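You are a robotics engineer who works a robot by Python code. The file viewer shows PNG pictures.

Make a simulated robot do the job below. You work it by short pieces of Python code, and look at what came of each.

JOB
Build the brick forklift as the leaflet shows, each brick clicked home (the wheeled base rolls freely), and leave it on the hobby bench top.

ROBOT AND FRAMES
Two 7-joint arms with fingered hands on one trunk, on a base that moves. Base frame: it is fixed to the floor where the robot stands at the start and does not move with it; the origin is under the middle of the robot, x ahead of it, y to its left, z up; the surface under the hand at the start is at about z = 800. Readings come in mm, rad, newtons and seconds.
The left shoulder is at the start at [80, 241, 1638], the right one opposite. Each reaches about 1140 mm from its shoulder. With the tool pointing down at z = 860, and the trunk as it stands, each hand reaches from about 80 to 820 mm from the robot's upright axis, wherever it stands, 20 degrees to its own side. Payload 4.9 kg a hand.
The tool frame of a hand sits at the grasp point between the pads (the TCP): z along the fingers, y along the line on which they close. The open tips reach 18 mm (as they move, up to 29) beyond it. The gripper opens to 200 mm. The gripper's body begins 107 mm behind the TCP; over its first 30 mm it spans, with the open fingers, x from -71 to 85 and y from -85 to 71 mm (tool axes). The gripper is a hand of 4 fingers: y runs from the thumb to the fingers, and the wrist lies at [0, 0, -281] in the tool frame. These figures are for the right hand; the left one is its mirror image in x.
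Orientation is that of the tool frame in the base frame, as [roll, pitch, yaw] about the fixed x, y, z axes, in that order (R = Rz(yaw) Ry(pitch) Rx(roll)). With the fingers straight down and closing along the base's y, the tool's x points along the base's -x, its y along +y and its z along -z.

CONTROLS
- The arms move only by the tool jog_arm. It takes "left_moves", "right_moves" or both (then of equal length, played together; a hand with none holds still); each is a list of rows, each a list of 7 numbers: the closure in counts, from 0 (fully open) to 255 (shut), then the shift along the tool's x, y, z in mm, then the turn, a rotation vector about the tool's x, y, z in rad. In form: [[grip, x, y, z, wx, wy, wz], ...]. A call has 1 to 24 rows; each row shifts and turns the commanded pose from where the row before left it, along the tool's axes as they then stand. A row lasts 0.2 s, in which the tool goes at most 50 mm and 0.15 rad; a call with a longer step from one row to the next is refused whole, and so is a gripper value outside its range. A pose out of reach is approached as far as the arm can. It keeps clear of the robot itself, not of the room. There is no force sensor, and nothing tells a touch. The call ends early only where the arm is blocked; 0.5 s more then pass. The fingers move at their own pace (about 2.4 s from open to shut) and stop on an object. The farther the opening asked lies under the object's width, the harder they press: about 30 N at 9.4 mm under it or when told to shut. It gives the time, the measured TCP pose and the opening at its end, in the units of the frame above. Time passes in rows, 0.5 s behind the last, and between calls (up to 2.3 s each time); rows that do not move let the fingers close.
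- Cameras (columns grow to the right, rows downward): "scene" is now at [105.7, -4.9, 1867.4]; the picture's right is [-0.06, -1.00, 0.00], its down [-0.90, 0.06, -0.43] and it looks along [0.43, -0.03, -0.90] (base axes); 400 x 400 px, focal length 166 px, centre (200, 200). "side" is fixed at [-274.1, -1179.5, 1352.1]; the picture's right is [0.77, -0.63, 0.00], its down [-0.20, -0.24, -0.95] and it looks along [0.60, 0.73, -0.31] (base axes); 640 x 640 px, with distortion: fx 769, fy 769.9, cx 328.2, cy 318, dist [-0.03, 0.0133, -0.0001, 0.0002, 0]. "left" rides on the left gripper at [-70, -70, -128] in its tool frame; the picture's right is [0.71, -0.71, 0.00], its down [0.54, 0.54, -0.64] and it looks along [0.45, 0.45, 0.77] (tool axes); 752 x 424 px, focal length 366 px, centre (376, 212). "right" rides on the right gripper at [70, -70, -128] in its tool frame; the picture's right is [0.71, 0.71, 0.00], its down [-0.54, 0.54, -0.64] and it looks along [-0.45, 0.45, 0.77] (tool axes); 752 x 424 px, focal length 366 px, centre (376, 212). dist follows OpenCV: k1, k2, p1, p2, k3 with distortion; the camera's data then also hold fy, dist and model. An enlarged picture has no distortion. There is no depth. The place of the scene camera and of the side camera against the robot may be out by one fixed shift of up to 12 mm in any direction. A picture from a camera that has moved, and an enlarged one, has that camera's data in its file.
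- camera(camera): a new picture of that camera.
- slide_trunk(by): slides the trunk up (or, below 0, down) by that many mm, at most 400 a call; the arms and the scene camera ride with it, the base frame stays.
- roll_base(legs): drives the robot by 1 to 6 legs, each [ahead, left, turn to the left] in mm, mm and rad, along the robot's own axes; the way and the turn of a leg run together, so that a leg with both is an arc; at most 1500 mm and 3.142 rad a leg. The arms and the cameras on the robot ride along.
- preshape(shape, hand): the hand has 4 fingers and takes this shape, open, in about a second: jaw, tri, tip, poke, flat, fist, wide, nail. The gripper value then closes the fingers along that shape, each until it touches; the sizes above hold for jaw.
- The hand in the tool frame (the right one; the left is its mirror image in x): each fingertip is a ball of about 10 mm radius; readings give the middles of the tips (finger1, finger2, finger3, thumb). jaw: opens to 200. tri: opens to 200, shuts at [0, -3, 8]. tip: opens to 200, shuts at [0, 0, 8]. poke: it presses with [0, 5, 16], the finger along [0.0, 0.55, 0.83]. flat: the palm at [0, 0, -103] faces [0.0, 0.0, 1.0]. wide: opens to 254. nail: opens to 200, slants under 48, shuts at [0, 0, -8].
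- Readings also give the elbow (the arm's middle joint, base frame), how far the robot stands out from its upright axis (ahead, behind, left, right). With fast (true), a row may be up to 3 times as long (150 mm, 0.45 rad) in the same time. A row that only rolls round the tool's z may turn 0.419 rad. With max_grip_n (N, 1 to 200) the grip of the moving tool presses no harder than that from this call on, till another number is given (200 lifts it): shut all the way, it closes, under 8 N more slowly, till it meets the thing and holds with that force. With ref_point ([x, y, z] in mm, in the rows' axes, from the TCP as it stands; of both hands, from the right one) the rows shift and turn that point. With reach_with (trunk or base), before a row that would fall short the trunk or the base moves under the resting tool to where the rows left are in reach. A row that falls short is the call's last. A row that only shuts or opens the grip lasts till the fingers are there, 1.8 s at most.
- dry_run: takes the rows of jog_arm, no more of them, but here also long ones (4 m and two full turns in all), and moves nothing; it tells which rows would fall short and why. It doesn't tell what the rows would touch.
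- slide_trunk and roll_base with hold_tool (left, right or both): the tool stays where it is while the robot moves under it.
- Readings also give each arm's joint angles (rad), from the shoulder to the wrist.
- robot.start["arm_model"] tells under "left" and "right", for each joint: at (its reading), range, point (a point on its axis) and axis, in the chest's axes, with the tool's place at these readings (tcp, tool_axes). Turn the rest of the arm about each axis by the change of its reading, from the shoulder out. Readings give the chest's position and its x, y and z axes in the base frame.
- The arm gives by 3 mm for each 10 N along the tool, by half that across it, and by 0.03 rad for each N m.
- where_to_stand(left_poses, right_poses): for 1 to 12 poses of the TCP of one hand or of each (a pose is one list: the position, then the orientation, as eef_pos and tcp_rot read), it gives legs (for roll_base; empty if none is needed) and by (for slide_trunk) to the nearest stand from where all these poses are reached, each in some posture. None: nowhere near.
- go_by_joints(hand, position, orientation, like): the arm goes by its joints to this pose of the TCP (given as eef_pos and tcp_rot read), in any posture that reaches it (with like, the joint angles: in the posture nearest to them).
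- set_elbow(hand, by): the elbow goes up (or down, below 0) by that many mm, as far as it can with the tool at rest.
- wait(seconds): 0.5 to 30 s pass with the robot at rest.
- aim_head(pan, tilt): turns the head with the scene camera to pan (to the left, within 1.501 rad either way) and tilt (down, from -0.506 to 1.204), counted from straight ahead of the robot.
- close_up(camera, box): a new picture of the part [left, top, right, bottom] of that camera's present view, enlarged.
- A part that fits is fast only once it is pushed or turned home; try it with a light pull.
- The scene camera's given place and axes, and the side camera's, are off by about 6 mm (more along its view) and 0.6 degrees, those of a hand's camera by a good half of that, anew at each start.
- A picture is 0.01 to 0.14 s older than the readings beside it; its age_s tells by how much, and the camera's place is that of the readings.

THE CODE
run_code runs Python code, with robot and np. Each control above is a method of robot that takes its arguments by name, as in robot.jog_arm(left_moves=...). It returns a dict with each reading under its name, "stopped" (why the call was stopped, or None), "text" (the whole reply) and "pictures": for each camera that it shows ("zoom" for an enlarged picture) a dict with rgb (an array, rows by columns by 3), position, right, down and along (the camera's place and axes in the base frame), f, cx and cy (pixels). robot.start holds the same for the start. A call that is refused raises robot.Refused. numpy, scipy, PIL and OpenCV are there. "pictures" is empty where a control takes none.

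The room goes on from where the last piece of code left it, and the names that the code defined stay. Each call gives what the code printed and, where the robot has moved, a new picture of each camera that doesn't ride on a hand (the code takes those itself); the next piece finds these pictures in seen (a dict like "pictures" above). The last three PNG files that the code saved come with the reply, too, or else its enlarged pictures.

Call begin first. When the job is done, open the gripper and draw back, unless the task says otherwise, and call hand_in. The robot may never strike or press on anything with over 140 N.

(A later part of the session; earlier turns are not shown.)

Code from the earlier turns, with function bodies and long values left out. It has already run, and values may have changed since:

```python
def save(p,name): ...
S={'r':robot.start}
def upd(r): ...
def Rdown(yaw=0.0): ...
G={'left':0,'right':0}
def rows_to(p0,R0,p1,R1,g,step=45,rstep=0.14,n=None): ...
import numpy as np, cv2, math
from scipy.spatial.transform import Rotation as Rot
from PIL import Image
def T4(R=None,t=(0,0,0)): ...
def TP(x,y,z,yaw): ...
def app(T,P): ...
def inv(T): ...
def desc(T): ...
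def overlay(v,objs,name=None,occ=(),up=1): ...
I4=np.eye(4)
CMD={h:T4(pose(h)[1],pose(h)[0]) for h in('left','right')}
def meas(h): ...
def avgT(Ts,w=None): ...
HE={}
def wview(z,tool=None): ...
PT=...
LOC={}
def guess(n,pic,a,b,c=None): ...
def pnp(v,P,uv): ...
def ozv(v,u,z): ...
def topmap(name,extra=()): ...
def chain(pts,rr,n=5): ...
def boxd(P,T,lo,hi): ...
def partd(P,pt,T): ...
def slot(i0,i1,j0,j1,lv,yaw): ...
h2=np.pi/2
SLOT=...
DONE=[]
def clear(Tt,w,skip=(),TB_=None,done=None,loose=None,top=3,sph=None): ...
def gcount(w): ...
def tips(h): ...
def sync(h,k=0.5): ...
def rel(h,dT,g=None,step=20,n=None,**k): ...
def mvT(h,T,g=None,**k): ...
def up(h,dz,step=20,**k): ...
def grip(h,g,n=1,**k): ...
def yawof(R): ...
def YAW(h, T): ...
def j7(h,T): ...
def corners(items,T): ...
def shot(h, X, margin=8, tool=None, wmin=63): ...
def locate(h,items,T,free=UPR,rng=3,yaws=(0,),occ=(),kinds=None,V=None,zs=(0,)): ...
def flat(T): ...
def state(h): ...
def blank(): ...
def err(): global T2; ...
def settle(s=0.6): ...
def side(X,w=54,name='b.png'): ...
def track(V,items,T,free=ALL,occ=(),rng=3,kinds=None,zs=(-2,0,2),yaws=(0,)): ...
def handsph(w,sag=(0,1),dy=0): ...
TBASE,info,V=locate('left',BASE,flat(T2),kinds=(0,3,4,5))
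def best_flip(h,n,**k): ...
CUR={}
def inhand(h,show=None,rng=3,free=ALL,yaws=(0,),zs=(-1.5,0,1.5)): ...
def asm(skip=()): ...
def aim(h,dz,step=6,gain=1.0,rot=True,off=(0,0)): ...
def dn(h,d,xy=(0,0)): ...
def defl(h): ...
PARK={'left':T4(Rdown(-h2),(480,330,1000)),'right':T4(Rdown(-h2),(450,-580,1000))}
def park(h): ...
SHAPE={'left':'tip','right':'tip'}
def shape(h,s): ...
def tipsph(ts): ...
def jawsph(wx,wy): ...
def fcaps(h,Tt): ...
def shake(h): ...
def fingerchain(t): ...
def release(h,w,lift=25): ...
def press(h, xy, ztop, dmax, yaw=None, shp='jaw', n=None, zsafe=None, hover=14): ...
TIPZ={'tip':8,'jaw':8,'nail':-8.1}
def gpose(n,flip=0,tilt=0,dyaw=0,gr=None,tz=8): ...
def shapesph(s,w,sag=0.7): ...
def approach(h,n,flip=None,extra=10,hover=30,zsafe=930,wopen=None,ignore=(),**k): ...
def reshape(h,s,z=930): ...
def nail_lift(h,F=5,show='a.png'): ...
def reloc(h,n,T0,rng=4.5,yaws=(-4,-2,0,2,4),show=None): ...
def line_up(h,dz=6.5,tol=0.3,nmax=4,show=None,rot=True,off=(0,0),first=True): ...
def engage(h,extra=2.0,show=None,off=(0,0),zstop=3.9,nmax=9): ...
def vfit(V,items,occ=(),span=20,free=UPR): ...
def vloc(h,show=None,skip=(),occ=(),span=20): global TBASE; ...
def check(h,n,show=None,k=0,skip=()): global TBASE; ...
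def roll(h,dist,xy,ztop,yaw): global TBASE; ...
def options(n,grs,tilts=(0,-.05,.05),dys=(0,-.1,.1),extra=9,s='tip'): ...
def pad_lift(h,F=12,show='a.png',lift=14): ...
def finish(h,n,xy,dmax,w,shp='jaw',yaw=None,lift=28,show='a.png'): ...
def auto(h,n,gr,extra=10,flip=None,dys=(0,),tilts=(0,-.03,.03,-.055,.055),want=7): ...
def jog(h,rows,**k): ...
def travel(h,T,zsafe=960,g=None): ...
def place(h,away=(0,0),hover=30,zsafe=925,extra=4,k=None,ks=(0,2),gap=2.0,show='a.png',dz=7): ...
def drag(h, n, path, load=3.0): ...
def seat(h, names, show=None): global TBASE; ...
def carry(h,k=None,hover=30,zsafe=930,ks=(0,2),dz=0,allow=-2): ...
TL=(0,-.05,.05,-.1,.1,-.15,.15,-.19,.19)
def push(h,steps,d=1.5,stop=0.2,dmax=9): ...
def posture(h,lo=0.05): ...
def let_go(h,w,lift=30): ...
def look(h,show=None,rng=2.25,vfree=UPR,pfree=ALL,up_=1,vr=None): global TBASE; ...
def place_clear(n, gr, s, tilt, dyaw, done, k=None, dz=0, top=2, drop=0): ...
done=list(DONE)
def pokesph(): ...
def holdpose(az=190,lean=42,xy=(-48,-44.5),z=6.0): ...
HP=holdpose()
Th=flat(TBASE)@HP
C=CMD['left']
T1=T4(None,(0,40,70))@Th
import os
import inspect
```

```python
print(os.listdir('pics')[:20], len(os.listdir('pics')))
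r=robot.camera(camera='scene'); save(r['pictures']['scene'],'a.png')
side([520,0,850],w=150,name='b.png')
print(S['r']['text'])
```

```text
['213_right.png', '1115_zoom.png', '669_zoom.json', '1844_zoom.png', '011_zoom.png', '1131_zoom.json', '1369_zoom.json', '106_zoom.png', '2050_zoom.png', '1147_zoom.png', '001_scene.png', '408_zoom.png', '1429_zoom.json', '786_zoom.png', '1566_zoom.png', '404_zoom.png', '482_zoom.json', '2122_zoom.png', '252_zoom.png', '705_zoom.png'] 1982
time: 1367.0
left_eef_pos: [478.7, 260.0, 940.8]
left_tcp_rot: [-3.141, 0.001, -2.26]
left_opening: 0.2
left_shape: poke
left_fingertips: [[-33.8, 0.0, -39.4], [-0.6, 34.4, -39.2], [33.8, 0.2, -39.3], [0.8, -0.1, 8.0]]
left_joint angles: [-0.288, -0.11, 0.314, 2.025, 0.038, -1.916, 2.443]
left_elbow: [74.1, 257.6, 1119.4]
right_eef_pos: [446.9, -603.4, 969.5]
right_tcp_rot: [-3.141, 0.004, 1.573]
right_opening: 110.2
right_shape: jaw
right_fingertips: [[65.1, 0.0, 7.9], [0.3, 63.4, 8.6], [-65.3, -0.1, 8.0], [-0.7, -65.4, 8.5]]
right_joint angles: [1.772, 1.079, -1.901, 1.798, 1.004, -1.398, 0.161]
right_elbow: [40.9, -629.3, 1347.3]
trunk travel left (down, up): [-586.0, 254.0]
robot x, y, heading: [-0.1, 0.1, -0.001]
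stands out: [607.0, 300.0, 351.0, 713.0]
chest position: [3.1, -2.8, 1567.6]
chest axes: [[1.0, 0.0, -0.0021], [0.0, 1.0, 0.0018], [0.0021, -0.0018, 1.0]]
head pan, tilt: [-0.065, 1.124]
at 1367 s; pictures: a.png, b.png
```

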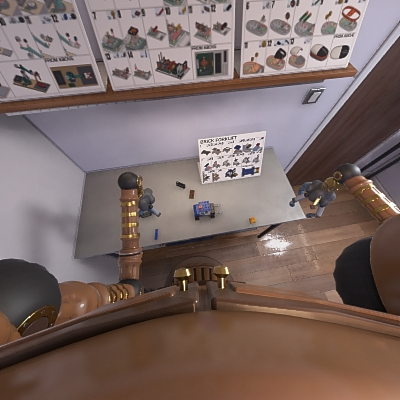

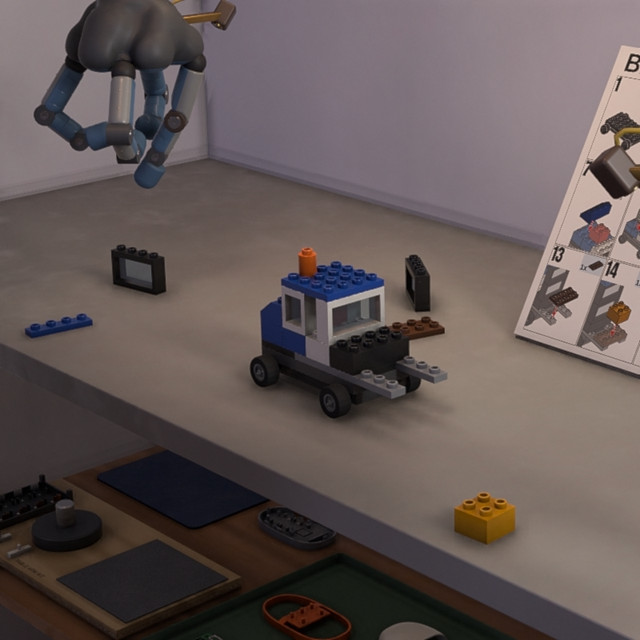

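```python
blank()
import glob,json
# find the earlier hand-camera enlargements of the leaflet
c=[]
for f in sorted(glob.glob('pics/*_zoom.png'),key=lambda s:int(s.split('/')[1].split('_')[0]))[:80]:
    im=np.array(Image.open(f).convert('RGB')); c.append((f,im.shape,round(float((im.min(2)>170).mean()),2)))
L_=[x for x in c if x[2]>0.2]; print(L_)
ims=[cv2.resize(np.array(Image.open(x[0]).convert('RGB')),(250,141)) for x in L_[:30]]
while len(ims)%5: ims.append(np.zeros_like(ims[0]))
Image.fromarray(np.vstack([np.hstack(ims[i:i+5]) for i in range(0,len(ims),5)])).save('a.png')
```

```text
[('pics/020_zoom.png', (424, 752, 3), 0.33), ('pics/021_zoom.png', (424, 752, 3), 0.54), ('pics/023_zoom.png', (424, 752, 3), 0.54), ('pics/024_zoom.png', (424, 752, 3), 0.67), ('pics/025_zoom.png', (424, 752, 3), 0.66), ('pics/026_zoom.png', (424, 752, 3), 0.55), ('pics/027_zoom.png', (424, 752, 3), 0.4), ('pics/028_zoom.png', (424, 752, 3), 0.36), ('pics/029_zoom.png', (424, 752, 3), 0.44), ('pics/030_zoom.png', (424, 752, 3), 0.4), ('pics/033_zoom.png', (424, 752, 3), 0.51), ('pics/034_zoom.png', (424, 752, 3), 0.52), ('pics/038_zoom.png', (424, 752, 3), 0.23)]
at 1367 s; pictures: a.png
```

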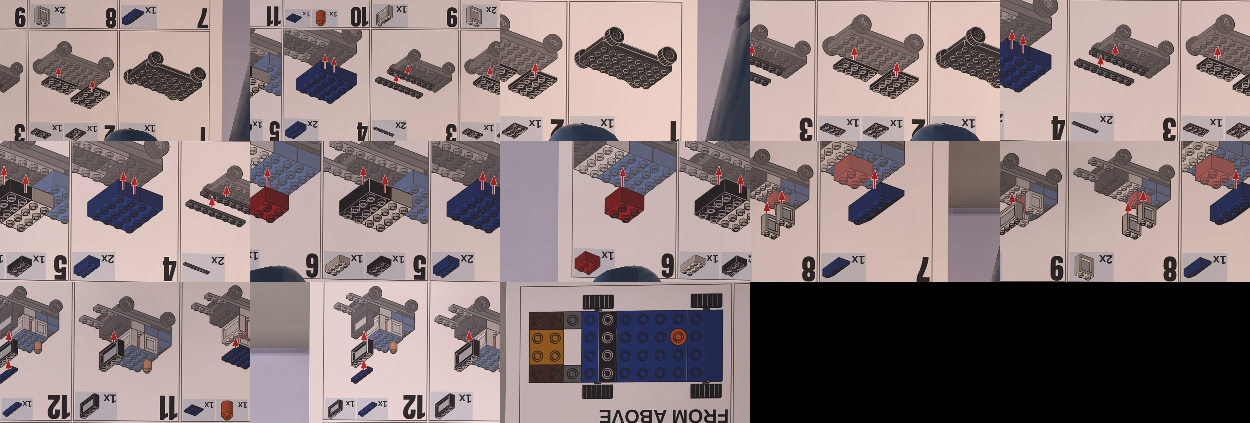

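```python
g_=lambda k:np.array(Image.open('pics/%03d_zoom.png'%k).convert('RGB'))[::-1,::-1]
Image.fromarray(np.vstack([np.hstack([g_(33),g_(38)]),np.hstack([g_(35),g_(36)])])).save('a.png')
```

```text
at 1367 s; pictures: a.png
```

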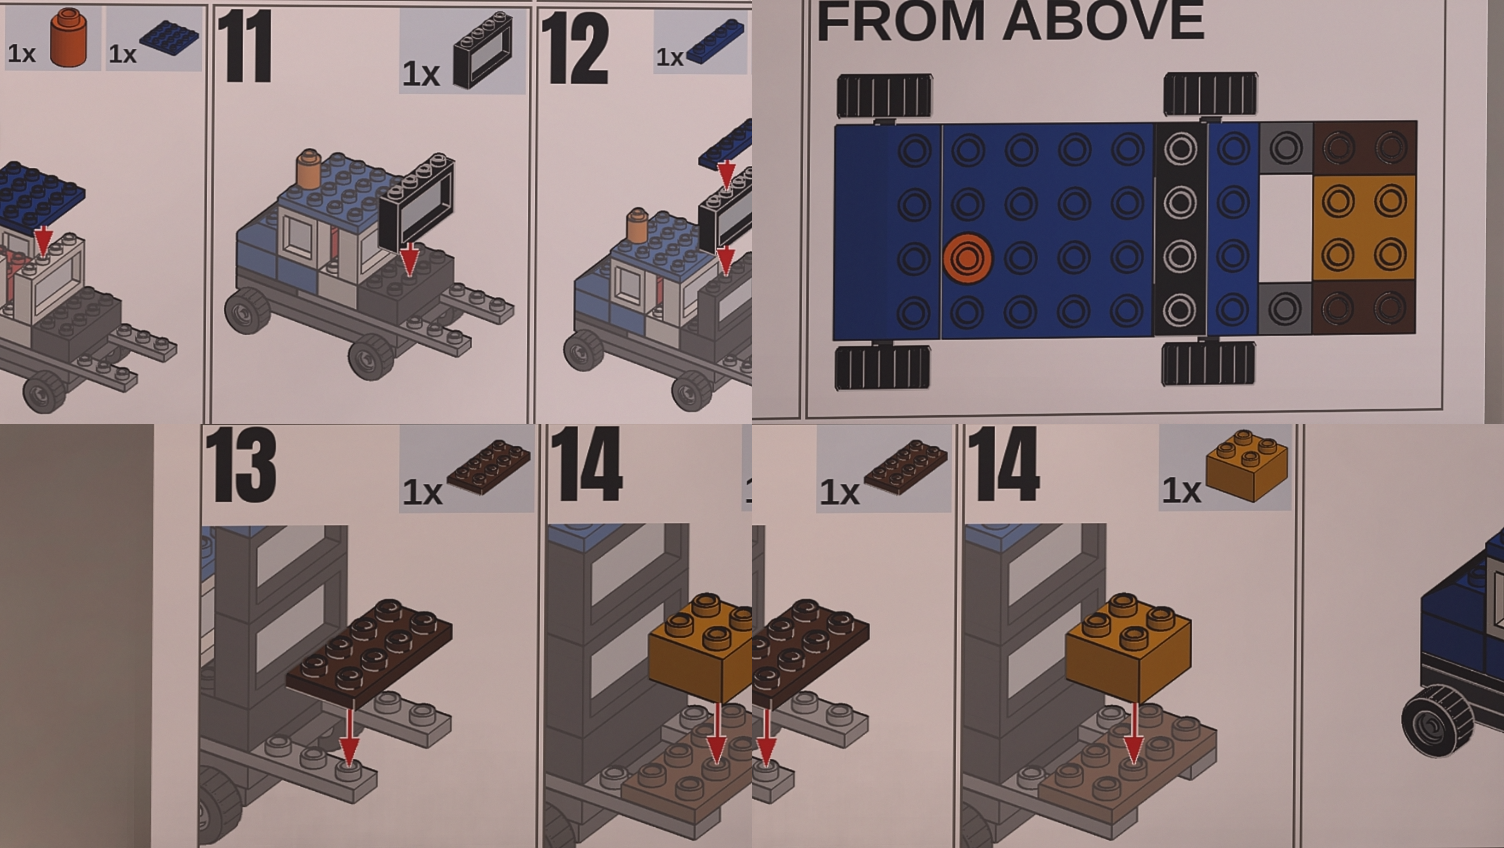

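```python
blank()
PARK['left']=T4(Rdown(0.88),(480,560,970))
park('left'); h='right'
reshape(h,'tip',950)
gr=('x',(0,0,33))
options('k1',[gr])
for f in (0,1):
    Gp,w=gpose('k1',f,gr=gr); print(f,'pick j7',round(j7(h,LOC['k1']@Gp),2),[round(j7(h,TBASE@SLOT['k1']@TP(0,0,0,k*h2)@Gp),2) for k in(0,2)], np.degrees(yawof((LOC['k1']@Gp)[:3,:3])).round())
print(S['r']['right_joint angles'],S['r']['left_joint angles'])
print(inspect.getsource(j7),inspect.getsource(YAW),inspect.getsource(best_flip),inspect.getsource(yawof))
```

```text
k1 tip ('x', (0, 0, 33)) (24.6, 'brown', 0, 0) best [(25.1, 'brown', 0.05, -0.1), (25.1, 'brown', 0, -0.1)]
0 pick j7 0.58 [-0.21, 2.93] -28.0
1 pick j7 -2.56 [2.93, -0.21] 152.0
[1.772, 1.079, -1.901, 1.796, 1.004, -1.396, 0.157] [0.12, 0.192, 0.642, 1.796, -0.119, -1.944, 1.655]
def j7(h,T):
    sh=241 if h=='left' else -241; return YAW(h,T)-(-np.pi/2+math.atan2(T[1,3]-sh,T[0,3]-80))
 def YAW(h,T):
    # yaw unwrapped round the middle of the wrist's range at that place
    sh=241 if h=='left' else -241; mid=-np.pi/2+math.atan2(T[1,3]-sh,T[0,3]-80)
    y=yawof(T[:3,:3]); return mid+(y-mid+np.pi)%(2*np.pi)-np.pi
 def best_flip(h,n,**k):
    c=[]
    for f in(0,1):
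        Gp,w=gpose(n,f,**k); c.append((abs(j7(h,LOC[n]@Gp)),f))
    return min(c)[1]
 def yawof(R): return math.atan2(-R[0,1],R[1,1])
at 1371 s; pictures: scene, side, a.png
```

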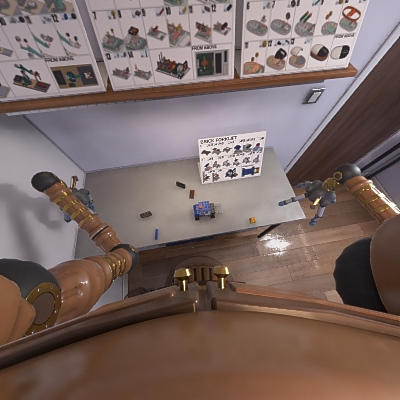

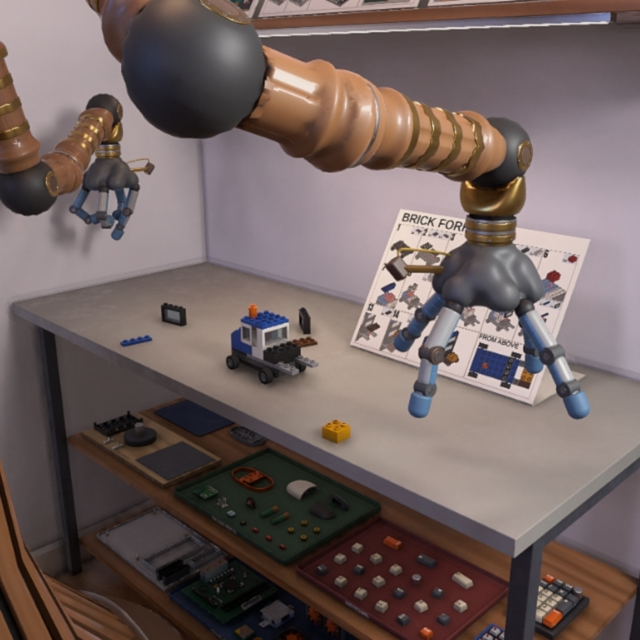

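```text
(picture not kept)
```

```python
blank()
def pathclear(h,Ts,sph,skip=(),n=12):
    C=CMD[h]; worst=(None,1e9)
    for T in Ts:
        for t in np.linspace(0,1,n):
            Q=avgT([C,T],[1-t,t]); c=clear(Q,0,skip,sph=sph,top=1)[0]
            if c[1]<worst[1]: worst=c
        C=T
    return worst
Gp,w=gpose('k1',0,gr=gr)
W1=T4(Rdown(-h2),(540,-100,1000)); W2=T4(Rdown(-0.5),(560,110,1000)); W3=T4(None,(0,0,170))@LOC['k1']@Gp
print(pathclear(h,[W1,W2,W3],handsph(74)), clear(LOC['k1']@Gp,74,('k1',),sph=handsph(74),top=4))
travel(h,W1,1000,g=gcount(74)); travel(h,W2,1000); posture(h)
V=approach(h,'k1',flip=0,gr=gr,zsafe=960)
overlay(V,[([(PT['k1'],I4)],V.tool@CUR[h]['H'])],'a.png'); state(h)
```

```text
('leaf', 48.4) [('brown', 24.1), ('table', 26.0), ('leaf', 48.4), ('wheel', 118.6)]
 joints [0.241, 0.946, -1.587, 1.604, 0.942, -1.58, 0.298] -> [0.241, 0.927, -1.567, 1.604, 0.923, -1.595, 0.288]
k1 flip 0 j7 0.58 clear [('brown', 24.3), ('table', 26.0), ('leaf', 48.4)]
 seen [693.25  90.24 800.23   0.     0.    62.29] {'n': 383, 'inl': 0.96, 'rms': 0.37}
 err [-0.28  0.2   0.42  0.2  -0.36 -0.17] {'n': 387, 'inl': 0.95, 'rms': 0.39}
right cmd [693.81  88.91 839.59] meas-cmd [ 0.55 -0.07 -0.91  0.06  0.1  -0.07] open 72.8 [[145.4, 0.0, -12.9], [-0.7, 46.2, 8.1], [-145.9, -0.2, -13.4], [0.2, -47.1, 8.2]]
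at 1387 s; pictures: scene, side, a.png
```

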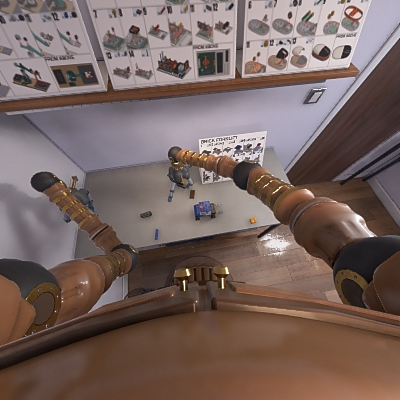

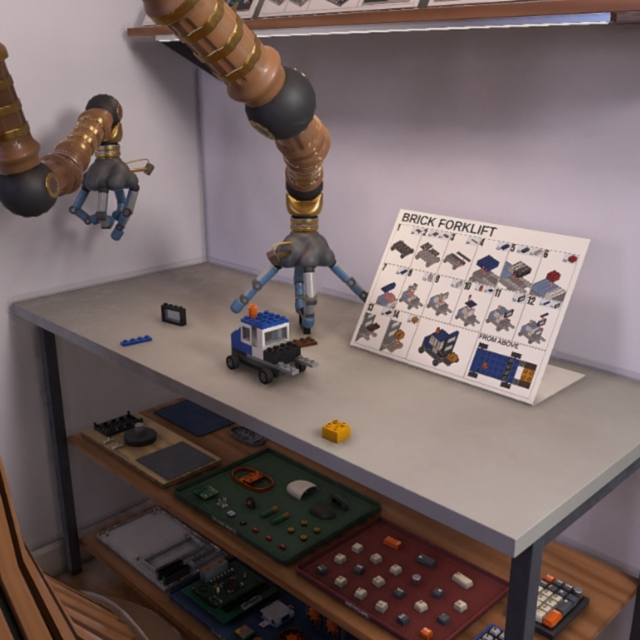

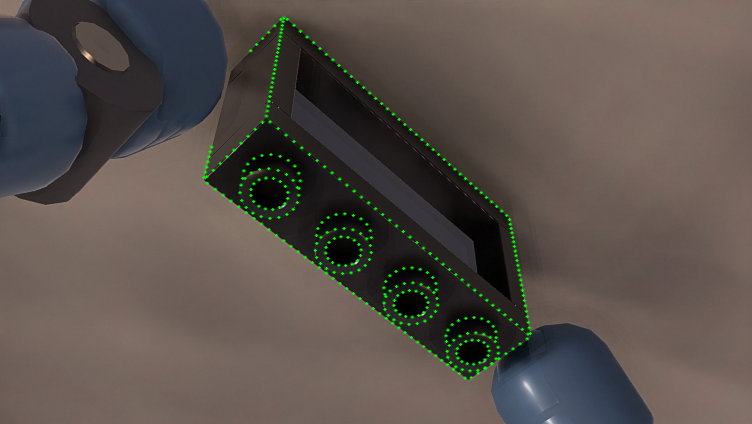

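```python
blank()
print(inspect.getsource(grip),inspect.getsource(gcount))
grip(h,gcount(59.5),4,max_grip_n=200); settle(1.5); state(h); V,T=inhand(h)
settle(2); state(h)
up(h,10,step=3); settle(1); V,T=inhand(h,'a.png'); state(h)
```

```text
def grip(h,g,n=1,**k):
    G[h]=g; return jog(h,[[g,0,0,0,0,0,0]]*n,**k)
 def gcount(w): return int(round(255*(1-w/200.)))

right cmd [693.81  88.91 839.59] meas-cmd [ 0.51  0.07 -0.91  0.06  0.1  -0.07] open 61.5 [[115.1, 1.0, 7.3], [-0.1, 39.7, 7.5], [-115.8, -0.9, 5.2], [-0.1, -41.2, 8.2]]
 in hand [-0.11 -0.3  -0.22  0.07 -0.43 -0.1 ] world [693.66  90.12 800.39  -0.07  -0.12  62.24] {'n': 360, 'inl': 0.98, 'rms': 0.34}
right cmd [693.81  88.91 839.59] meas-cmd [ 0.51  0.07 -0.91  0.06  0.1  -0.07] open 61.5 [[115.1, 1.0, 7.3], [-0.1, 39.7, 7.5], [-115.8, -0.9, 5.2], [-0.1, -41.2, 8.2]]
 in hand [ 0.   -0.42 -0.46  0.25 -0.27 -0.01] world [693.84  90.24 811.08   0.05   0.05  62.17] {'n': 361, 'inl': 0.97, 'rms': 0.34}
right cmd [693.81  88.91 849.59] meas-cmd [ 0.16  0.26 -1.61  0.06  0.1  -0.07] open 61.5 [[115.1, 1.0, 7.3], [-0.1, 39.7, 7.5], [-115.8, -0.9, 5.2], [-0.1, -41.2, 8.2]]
at 1395 s; pictures: scene, side, a.png
```

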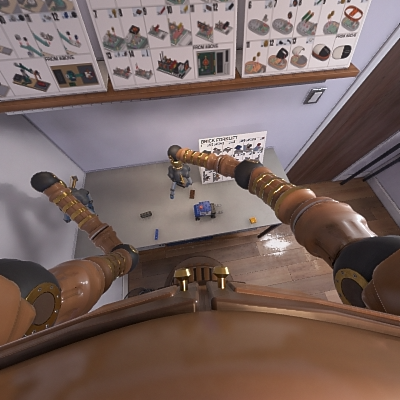

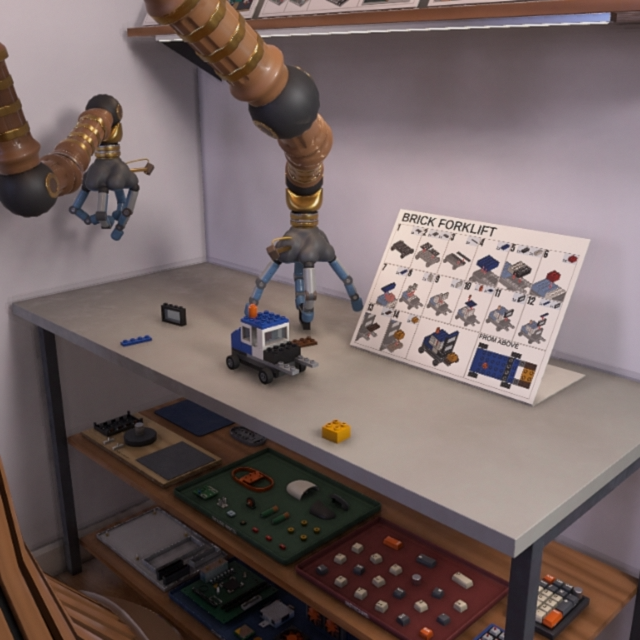

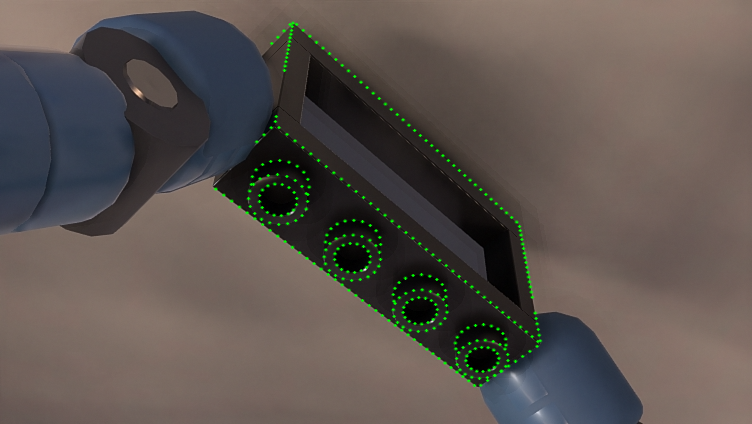

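```python
blank()
travel(h,T4(Rdown(-0.5),(600,80,990)),990)
c=CUR[h]; Tt=flat(TBASE)@SLOT['k1']@inv(c['H'])
sp=tipsph(tips(h))
for dz in (0,3,7): print(dz,clear(T4(None,(0,0,dz))@Tt,0,('k1',),sph=sp,top=4))
def hh(Tr,spr,Tl,spl):
    A=app(Tr,spr[0]);B=app(Tl,spl[0]); D=np.linalg.norm(A[:,None]-B[None],axis=2)-spr[1][:,None]-spl[1][None]; return round(float(D.min()),1)
for az in (190,200,210,225):
  for lean in (35,42,50):
    for y in (-44.5,-46):
        Th=flat(TBASE)@holdpose(az,lean,(-48,y),6.0)
        cr=app(Tt,HE['right'][:3,3]); cl_=app(Th,HE['left'][:3,3])
        print(az,lean,y,[q for q in clear(Th,0,(),sph=pokesph(),top=4) if q[0]!='wheel'][:2],'hands',hh(Tt,sp,Th,pokesph()),'camL',cl_.round(),'camR',cr.round())
```

```text
0 [('V.orange', 0.4), ('V.slope', 6.4), ('V.roof', 7.0), ('V.wa', 14.6)]
3 [('V.orange', 1.5), ('V.roof', 8.4), ('V.slope', 8.6), ('V.wa', 15.7)]
7 [('V.orange', 3.3), ('V.roof', 10.4), ('V.slope', 11.4), ('V.w4', 15.8)]
190 35 -44.5 [('V.slope', -0.1), ('V.bl2', 0.7)] hands 4.0 camL [502.  29. 988.] camR [ 420.  -44. 1030.]
190 35 -46 [('V.slope', 1.4), ('V.bl2', 2.2)] hands 4.3 camL [500.  29. 988.] camR [ 420.  -44. 1030.]
190 42 -44.5 [('V.slope', 0.5), ('V.bl2', 1.2)] hands 9.6 camL [497.  46. 984.] camR [ 420.  -44. 1030.]
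190 42 -46 [('V.slope', 2.0), ('V.bl2', 2.6)] hands 9.7 camL [495.  46. 984.] camR [ 420.  -44. 1030.]
190 50 -44.5 [('table', 0.2), ('V.slope', 1.1)] hands 15.8 camL [491.  65. 977.] camR [ 420.  -44. 1030.]
190 50 -46 [('table', 0.2), ('V.slope', 2.6)] hands 15.9 camL [490.  65. 977.] camR [ 420.  -44. 1030.]
200 35 -44.5 [('V.slope', -0.0), ('V.bl2', 0.8)] hands 11.1 camL [494.  38. 988.] camR [ 420.  -44. 1030.]
200 35 -46 [('V.slope', 1.5), ('V.bl2', 2.3)] hands 11.5 camL [493.  38. 988.] camR [ 420.  -44. 1030.]
200 42 -44.5 [('V.slope', 1.2), ('V.bl2', 1.7)] hands 16.5 camL [486.  54. 984.] camR [ 420.  -44. 1030.]
200 42 -46 [('V.slope', 2.7), ('V.bl2', 3.2)] hands 16.9 camL [485.  54. 984.] camR [ 420.  -44. 1030.]
200 50 -44.5 [('table', 0.2), ('V.slope', 2.5)] hands 22.6 camL [478.  72. 977.] camR [ 420.  -44. 1030.]
200 50 -46 [('table', 0.2), ('V.slope', 4.0)] hands 22.9 camL [476.  72. 977.] camR [ 420.  -44. 1030.]
210 35 -44.5 [('V.slope', 0.1), ('V.bl2', 0.9)] hands 18.3 camL [485.  46. 988.] camR [ 420.  -44. 1030.]
210 35 -46 [('V.slope', 1.6), ('V.bl2', 2.4)] hands 19.1 camL [483.  46. 988.] camR [ 420.  -44. 1030.]
210 42 -44.5 [('V.slope', 1.8), ('V.bl2', 2.2)] hands 23.7 camL [474.  61. 984.] camR [ 420.  -44. 1030.]
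210 42 -46 [('V.slope', 3.3), ('V.bl2', 3.7)] hands 24.4 camL [473.  61. 984.] camR [ 420.  -44. 1030.]
210 50 -44.5 [('table', 0.2), ('V.p34', 2.7)] hands 29.0 camL [463.  77. 977.] camR [ 420.  -44. 1030.]
210 50 -46 [('table', 0.2), ('V.p34', 4.2)] hands 30.3 camL [461.  77. 977.] camR [ 420.  -44. 1030.]
225 35 -44.5 [('V.slope', 0.2), ('V.bl2', 1.0)] hands 23.8 camL [469.  55. 988.] camR [ 420.  -44. 1030.]
225 35 -46 [('V.slope', 1.7), ('V.bl2', 2.5)] hands 25.2 camL [468.  55. 988.] camR [ 420.  -44. 1030.]
225 42 -44.5 [('V.slope', 2.7), ('V.bl2', 2.7)] hands 27.6 camL [455.  66. 984.] camR [ 420.  -44. 1030.]
225 42 -46 [('V.slope', 4.2), ('V.bl2', 4.2)] hands 29.0 camL [454.  66. 984.] camR [ 420.  -44. 1030.]
225 50 -44.5 [('table', 0.2), ('V.p34', 2.7)] hands 31.8 camL [440.  79. 977.] camR [ 420.  -44. 1030.]
225 50 -46 [('table', 0.2), ('V.p34', 4.2)] hands 33.2 camL [438.  79. 977.] camR [ 420.  -44. 1030.]
at 1397 s; pictures: scene, side, a.png
```

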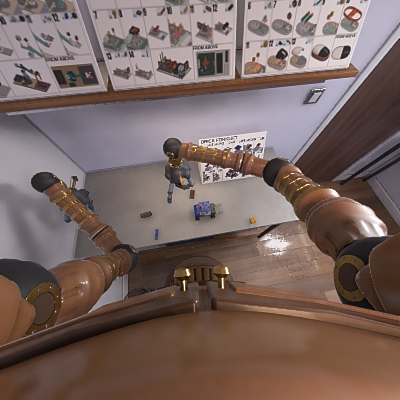

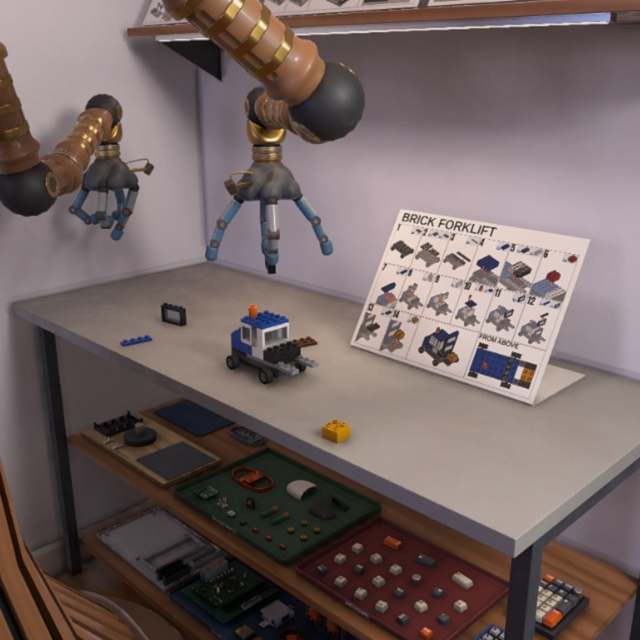

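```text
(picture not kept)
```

```python
blank()
def setdown(h,Tp,w,zsafe=960,lift=0):
    c=CUR[h]; n=c['n']; Tt=Tp@inv(c['H'])
    print('setdown clear',clear(Tt,0,(n,),sph=tipsph(tips(h))))
    travel(h,T4(None,(0,0,12))@Tt,zsafe); settle(); V,T=inhand(h)
    Tq=TP(T[0,3],T[1,3],802,math.atan2(T[1,0],T[0,0])); rel(h,inv(V.tool)@Tq@inv(c['H']),step=3); settle(); V,T=inhand(h)
    d0=defl(h)
    for k in range(5):
        up(h,-1.0,step=1); settle()
        if defl(h)-d0>0.9: break
    V,T=inhand(h); print(' defl',round(defl(h)-d0,2))
    up(h,0.6,step=1); settle(); grip(h,gcount(w),2); settle()
    if lift: up(h,lift,step=8); settle()
    reloc(h,n,T)
setdown(h,TP(680,100,800,np.radians(62)),74)
Gp,w=gpose('k1',0,tilt=0.1,gr=gr); print(clear(LOC['k1']@Gp,74,('k1',),sph=handsph(74)), clear(TBASE@SLOT['k1']@Gp,0,('k1',),sph=sp,top=4))
```

```text
setdown clear [('table', 21.8), ('brown', 31.5), ('leaf', 76.0)]
 in hand [-0.09 -0.33 -0.29  0.09 -0.36 -0.09] world [682.21 101.54 814.51   0.11  -0.15  62.14] {'n': 360, 'inl': 0.97, 'rms': 0.34}
 in hand [-0.11 -0.28 -0.27  0.11 -0.62 -0.13] world [681.09 101.83 800.05  -0.17  -0.06  62.09] {'n': 360, 'inl': 0.98, 'rms': 0.35}
 in hand [ 0.09 -0.09 -1.15  0.26 -0.5  -0.2 ] world [680.64 102.34 799.84   0.04   0.05  62.26] {'n': 351, 'inl': 0.98, 'rms': 0.35}
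 defl 1.1
  k1 lies [680.98 102.2  799.66   0.     0.    62.4 ] {'n': 386, 'inl': 0.97, 'rms': 0.39}
[('table', 13.6), ('brown', 29.3), ('leaf', 62.4)] [('V.orange', 2.0), ('V.roof', 10.5), ('V.slope', 14.5), ('V.w4', 15.6)]
at 1406 s; pictures: scene, side, a.png
```

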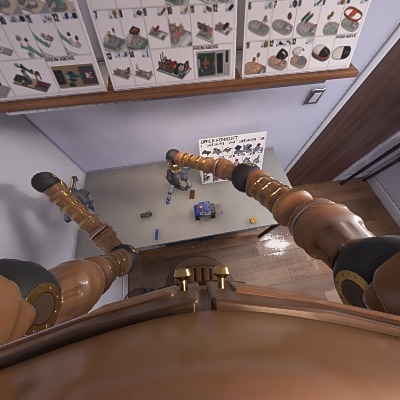

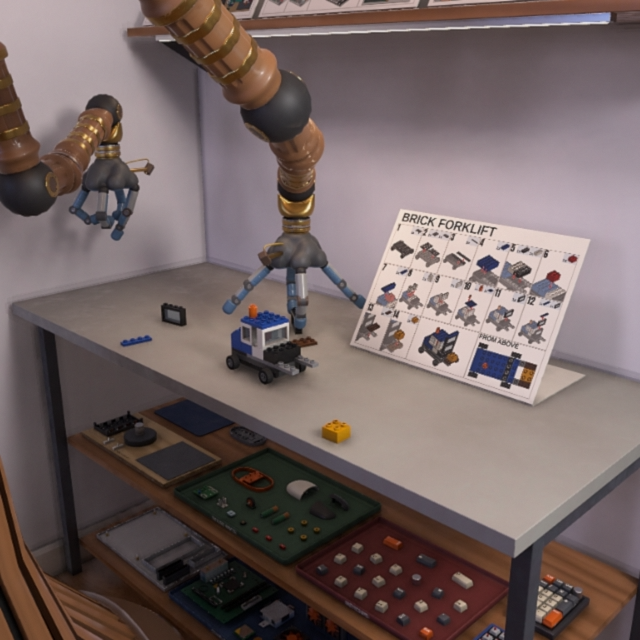

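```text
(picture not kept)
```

```python
blank()
SAGSP=sp
for t in (0,0.1,0.15,0.2):
    out=[]
    for dy in (-0.2,-0.12,-0.06,0,0.06,0.12):
        Gp,w=gpose('k1',0,tilt=t,dyaw=dy,gr=gr); out.append((dy,)+clear(TBASE@SLOT['k1']@Gp,0,('k1',),sph=sp,top=1)[0])
    print(t,out,clear(LOC['k1']@Gp,74,('k1',),sph=handsph(74),top=1))
```

```text
0 [(-0.2, 'V.slope', 3.8), (-0.12, 'V.slope', 5.7), (-0.06, 'V.orange', 3.1), (0, 'V.orange', 0.4), (0.06, 'V.orange', -1.3), (0.12, 'V.orange', -1.7)] [('table', 26.0)]
0.1 [(-0.2, 'V.w4', 8.3), (-0.12, 'V.orange', 8.0), (-0.06, 'V.orange', 4.7), (0, 'V.orange', 2.0), (0.06, 'V.orange', 0.2), (0.12, 'V.orange', -0.2)] [('table', 13.6)]
0.15 [(-0.2, 'V.w4', 8.3), (-0.12, 'V.orange', 8.7), (-0.06, 'V.orange', 5.5), (0, 'V.orange', 3.0), (0.06, 'V.orange', 1.5), (0.12, 'V.orange', 1.1)] [('table', 7.4)]
0.2 [(-0.2, 'V.w4', 8.3), (-0.12, 'V.orange', 10.0), (-0.06, 'V.orange', 6.7), (0, 'V.orange', 4.2), (0.06, 'V.orange', 2.6), (0.12, 'V.orange', 2.2)] [('table', 1.3)]
at 1406 s; pictures: a.png
```

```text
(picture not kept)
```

```python
blank()
up(h,25,step=8)
V=approach(h,'k1',flip=0,gr=('x',(0,0,32.5)),tilt=0.1,dyaw=-0.09,zsafe=860,hover=22)
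T=pad_lift(h,F=20)
c=CUR[h]; Tt=flat(TBASE)@SLOT['k1']@inv(c['H']); print(clear(Tt,0,('k1',),sph=tipsph(tips(h)),top=4))
```

```text
k1 flip 0 j7 0.48 clear [('table', 13.1), ('brown', 30.5), ('leaf', 51.7)]
 seen [679.58 102.13 800.2    0.     0.    62.36] {'n': 353, 'inl': 0.96, 'rms': 0.34}
 err [-0.24 -0.51  0.23  0.08 -0.14  0.14] {'n': 375, 'inl': 0.97, 'rms': 0.37}
right cmd [680.51 101.45 841.77] meas-cmd [-0.56 -0.22  0.62 -0.2   0.16 -0.01] open 60.7 [[116.6, 0.2, 6.2], [0.1, 38.2, 7.3], [-126.1, -0.1, 1.7], [0.6, -39.2, 7.1]]
 in hand [-0.14 -0.61 -0.62 -0.28 -0.2   0.77] world [680.87 101.15 800.97  -0.09  -0.29  61.61] {'n': 337, 'inl': 0.97, 'rms': 0.33}
 in hand [-0.16 -0.61 -0.61 -0.34 -0.2   0.75] world [680.17 102.77 814.93  -0.11  -0.38  61.68] {'n': 337, 'inl': 0.97, 'rms': 0.34}
right cmd [680.51 101.45 855.77] meas-cmd [ 1.   -0.31  1.28 -0.19  0.16 -0.12] open 60.7 [[116.6, 0.2, 6.2], [0.1, 38.2, 7.3], [-126.1, -0.1, 1.7], [0.6, -39.2, 7.1]]
[('V.orange', 6.4), ('V.roof', 11.5), ('V.w4', 11.6), ('V.slope', 15.0)]
at 1418 s; pictures: scene, side, a.png
```

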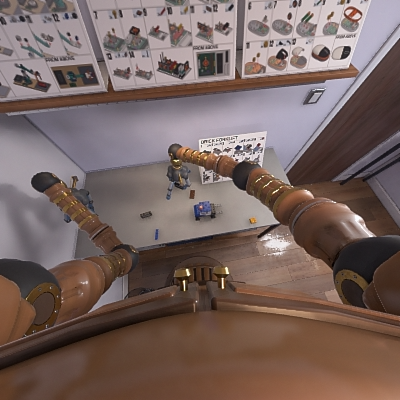

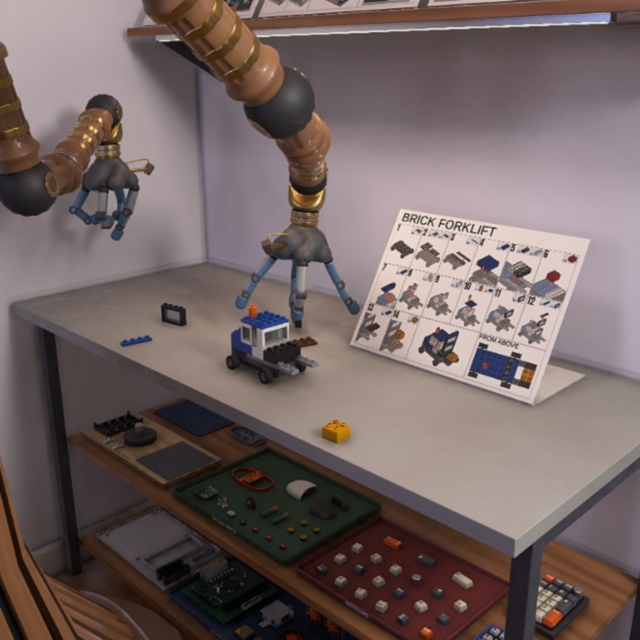

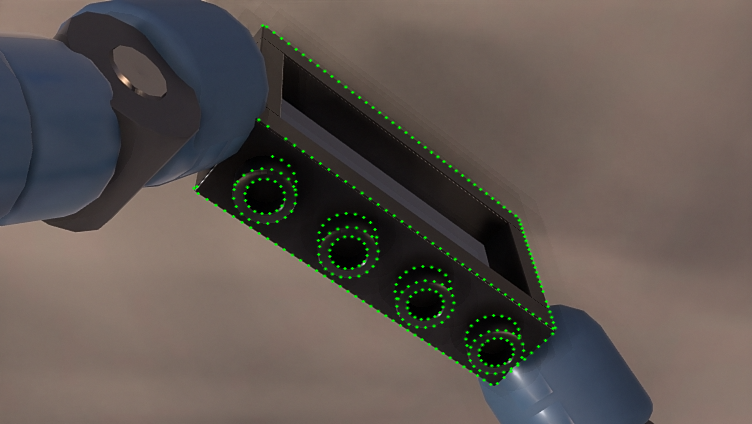

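```python
blank()
W1=T4(Rdown(-0.6)@Rot.from_euler('y',0.1).as_matrix(),(570,80,1010)); W2=Tt.copy(); W2[:3,3]=(490,-250,1010)
print(pathclear(h,[T4(None,(0,0,155))@CMD[h],W1,W2],tipsph(tips(h)),skip=('k1',)))
travel(h,W1,1010); travel(h,W2,1010); posture(h)
HP=holdpose(215,42,(-48,-44.5),6.0); Th=flat(TBASE)@HP; T1=T4(None,(-10,30,60))@Th
print(desc(Th),desc(T1),clear(Th,0,(),sph=pokesph(),top=5))
L='left'; C=CMD[L]
def dry(h,Ts):
    C=CMD[h]; rows=[]
    for Q in Ts: rows+=rows_to(C[:3,3],C[:3,:3],Q[:3,3],Q[:3,:3],G[h],200,0.5); C=Q
    print(robot.dry_run(**{h+'_moves':rows})['text'])
T0=T1.copy(); T0[:3,3]=(450,200,960)
dry(L,[T0,T1,Th]); print(pathclear(L,[T0,T1],pokesph()))
```

```text
('table', 29.5)
 joints [1.428, 0.763, -1.866, 2.112, 0.824, -1.7, 0.717] -> [1.428, 0.763, -1.864, 2.112, 0.826, -1.702, 0.717]
[ 440.3    -5.52  843.82 -138.      0.   -139.59] [ 430.3    24.48  903.82 -138.      0.   -139.59] [('wheel', -0.5), ('V.slope', 2.1), ('V.bl2', 2.4), ('V.p34', 2.7), ('base', 4.1)]
every row is in reach
left fingertips at the last pose, as now bent (base frame): [[450.0, 35.0, 874.0], [408.0, 32.0, 852.0], [399.0, -9.0, 875.0], [445.0, -11.0, 840.0]]
('V.slope', 31.0)
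at 1425 s; pictures: scene, side, a.png
```

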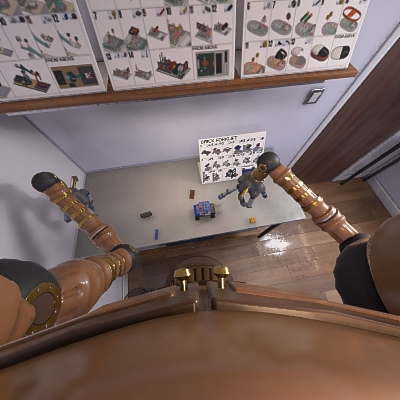

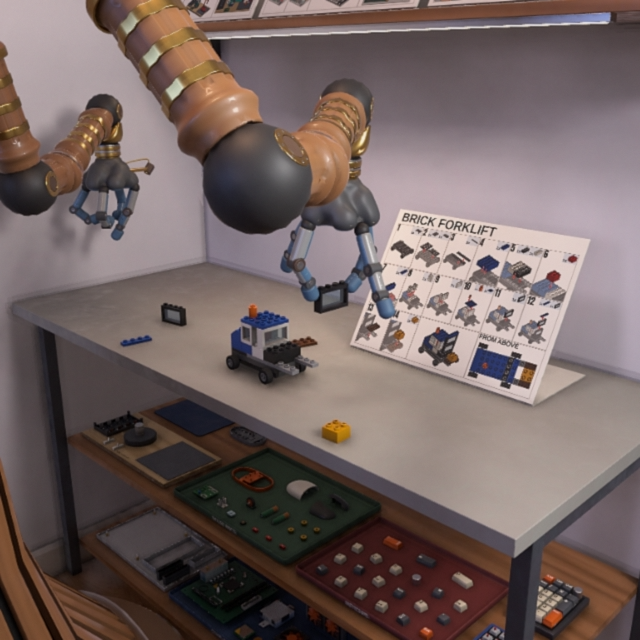

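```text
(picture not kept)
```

```python
blank()
def via(h,Ts,step=35,rstep=0.12):
    C=CMD[h].copy(); rows=[]
    for Q in Ts: rows+=rows_to(C[:3,3],C[:3,:3],Q[:3,3],Q[:3,:3],G[h],step,rstep); C=Q
    jog(h,rows); CMD[h]=C.copy(); settle(); e=desc(inv(CMD[h])@meas(h))
    if np.abs(e[:3]).max()>6 or np.abs(e[3:]).max()>1.5: CMD[h]=meas(h); raise RuntimeError('via off %s'%e)
    sync(h)
_fc=fcaps
def fcaps(h,Tt):
    if SHAPE[h]=='poke':
        P,R,K=pokesph(); R=np.maximum(R,12.5)+1.5; m=K<2; return [(c,r_) for c,r_ in zip(app(Tt,P[m]),R[m])]
    return _fc(h,Tt)
via(L,[T0,T1])
TB0=TBASE.copy()
r=robot.camera(camera='left'); save(r['pictures']['left'],'c.png')
V,info=vloc(L,show='a.png'); print(desc(TBASE),info,desc(TB0)); state(L); print(S['r']['left_joint angles'],S['r']['left_elbow'])
side([450,0,860],w=90)
```

```text
[492.   -54.62 833.81   0.     0.   -85.07] {'n': 1130, 'inl': 0.89, 'rms': 0.5} [492.59 -53.19 831.88   0.     0.   -84.59]
left cmd [431.25  23.69 904.96] meas-cmd [-0.21 -1.67 -0.03  0.13  0.04 -0.05] open 0.2 [[-33.8, 0.0, -39.4], [-0.6, 34.4, -39.2], [33.8, 0.2, -39.3], [0.8, -0.1, 8.0]]
[-0.084, -0.496, -0.126, 2.061, 0.461, -1.012, 2.318] [-97.0, 250.5, 1156.6]
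at 1430 s; pictures: scene, side, c.png, a.png, b.png
```

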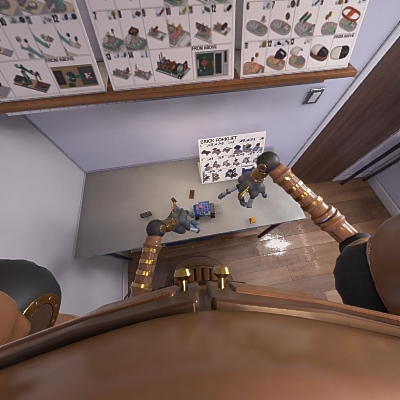

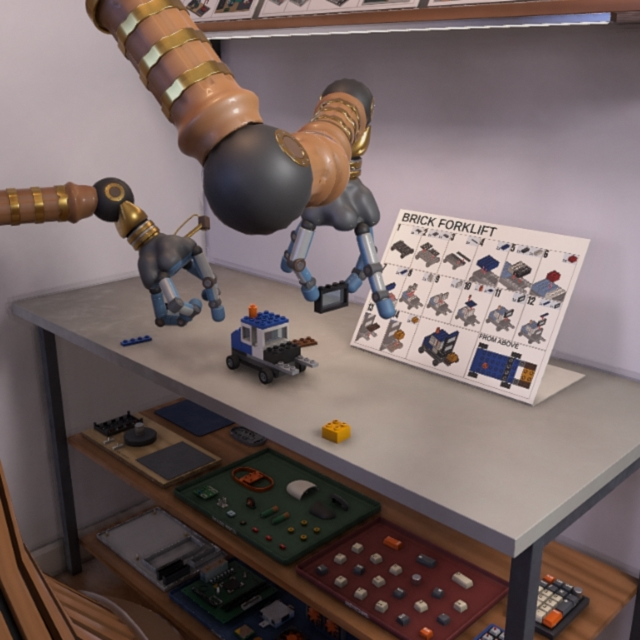

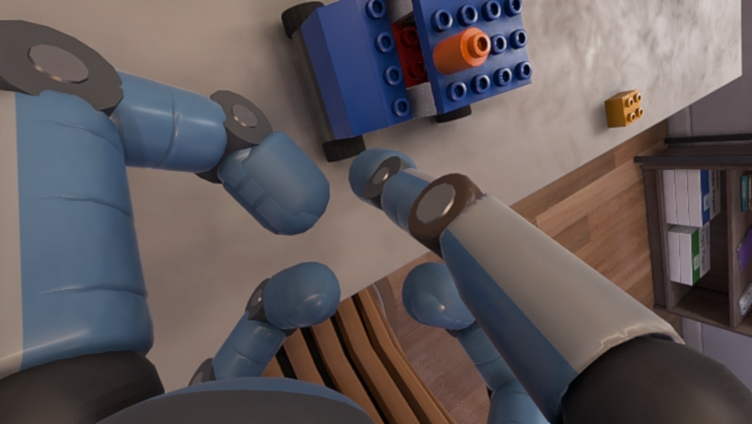

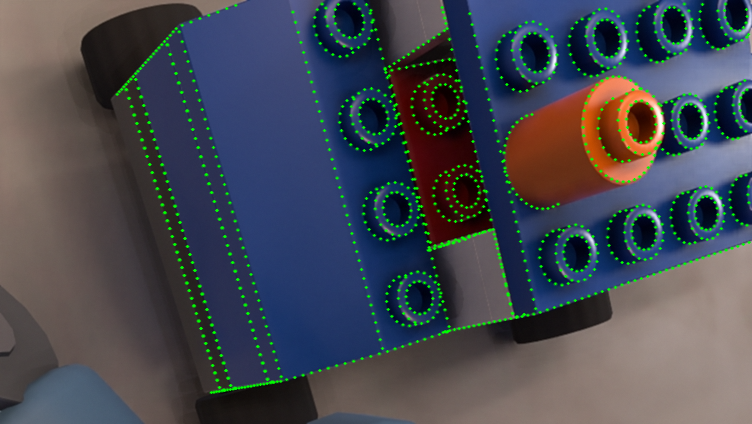

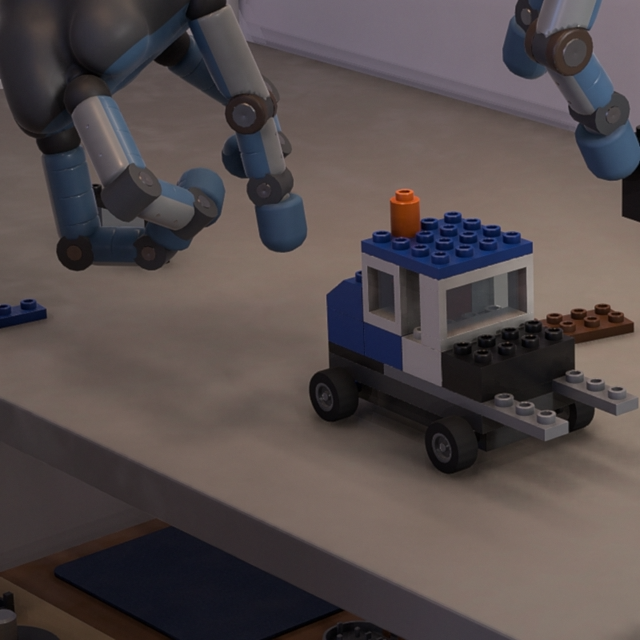

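```python
blank()
HP=holdpose(215,42,(-48,-45.0),6.0)
rel(L,inv(V.tool)@T4(None,(-3,0,22))@flat(TBASE)@HP,step=12); settle()
V,info=vloc(L); print(desc(TBASE),info, 'tip in veh',app(inv(TBASE)@V.tool,[0.8,0,8]).round(1))
rel(L,inv(V.tool)@T4(None,(0,0,7))@flat(TBASE)@HP@T4(None,(-0.8,0,0)),step=5); settle()
V,info=vloc(L,show='a.png'); print(desc(TBASE),info, 'tip in veh',app(inv(TBASE)@V.tool,[0.8,0,8]).round(1))
r=robot.camera(camera='left'); save(r['pictures']['left'],'c.png')
side([445,-10,840],w=54)
```

```text
[491.64 -54.54 832.49   0.     0.   -85.04] {'n': 822, 'inl': 0.89, 'rms': 0.51} tip in veh [-47.2 -49.5  28.7]
[491.53 -54.57 831.96   0.     0.   -85.08] {'n': 721, 'inl': 0.86, 'rms': 0.52} tip in veh [-48.8 -44.6  12.5]
at 1434 s; pictures: scene, side, a.png, c.png, b.png
```

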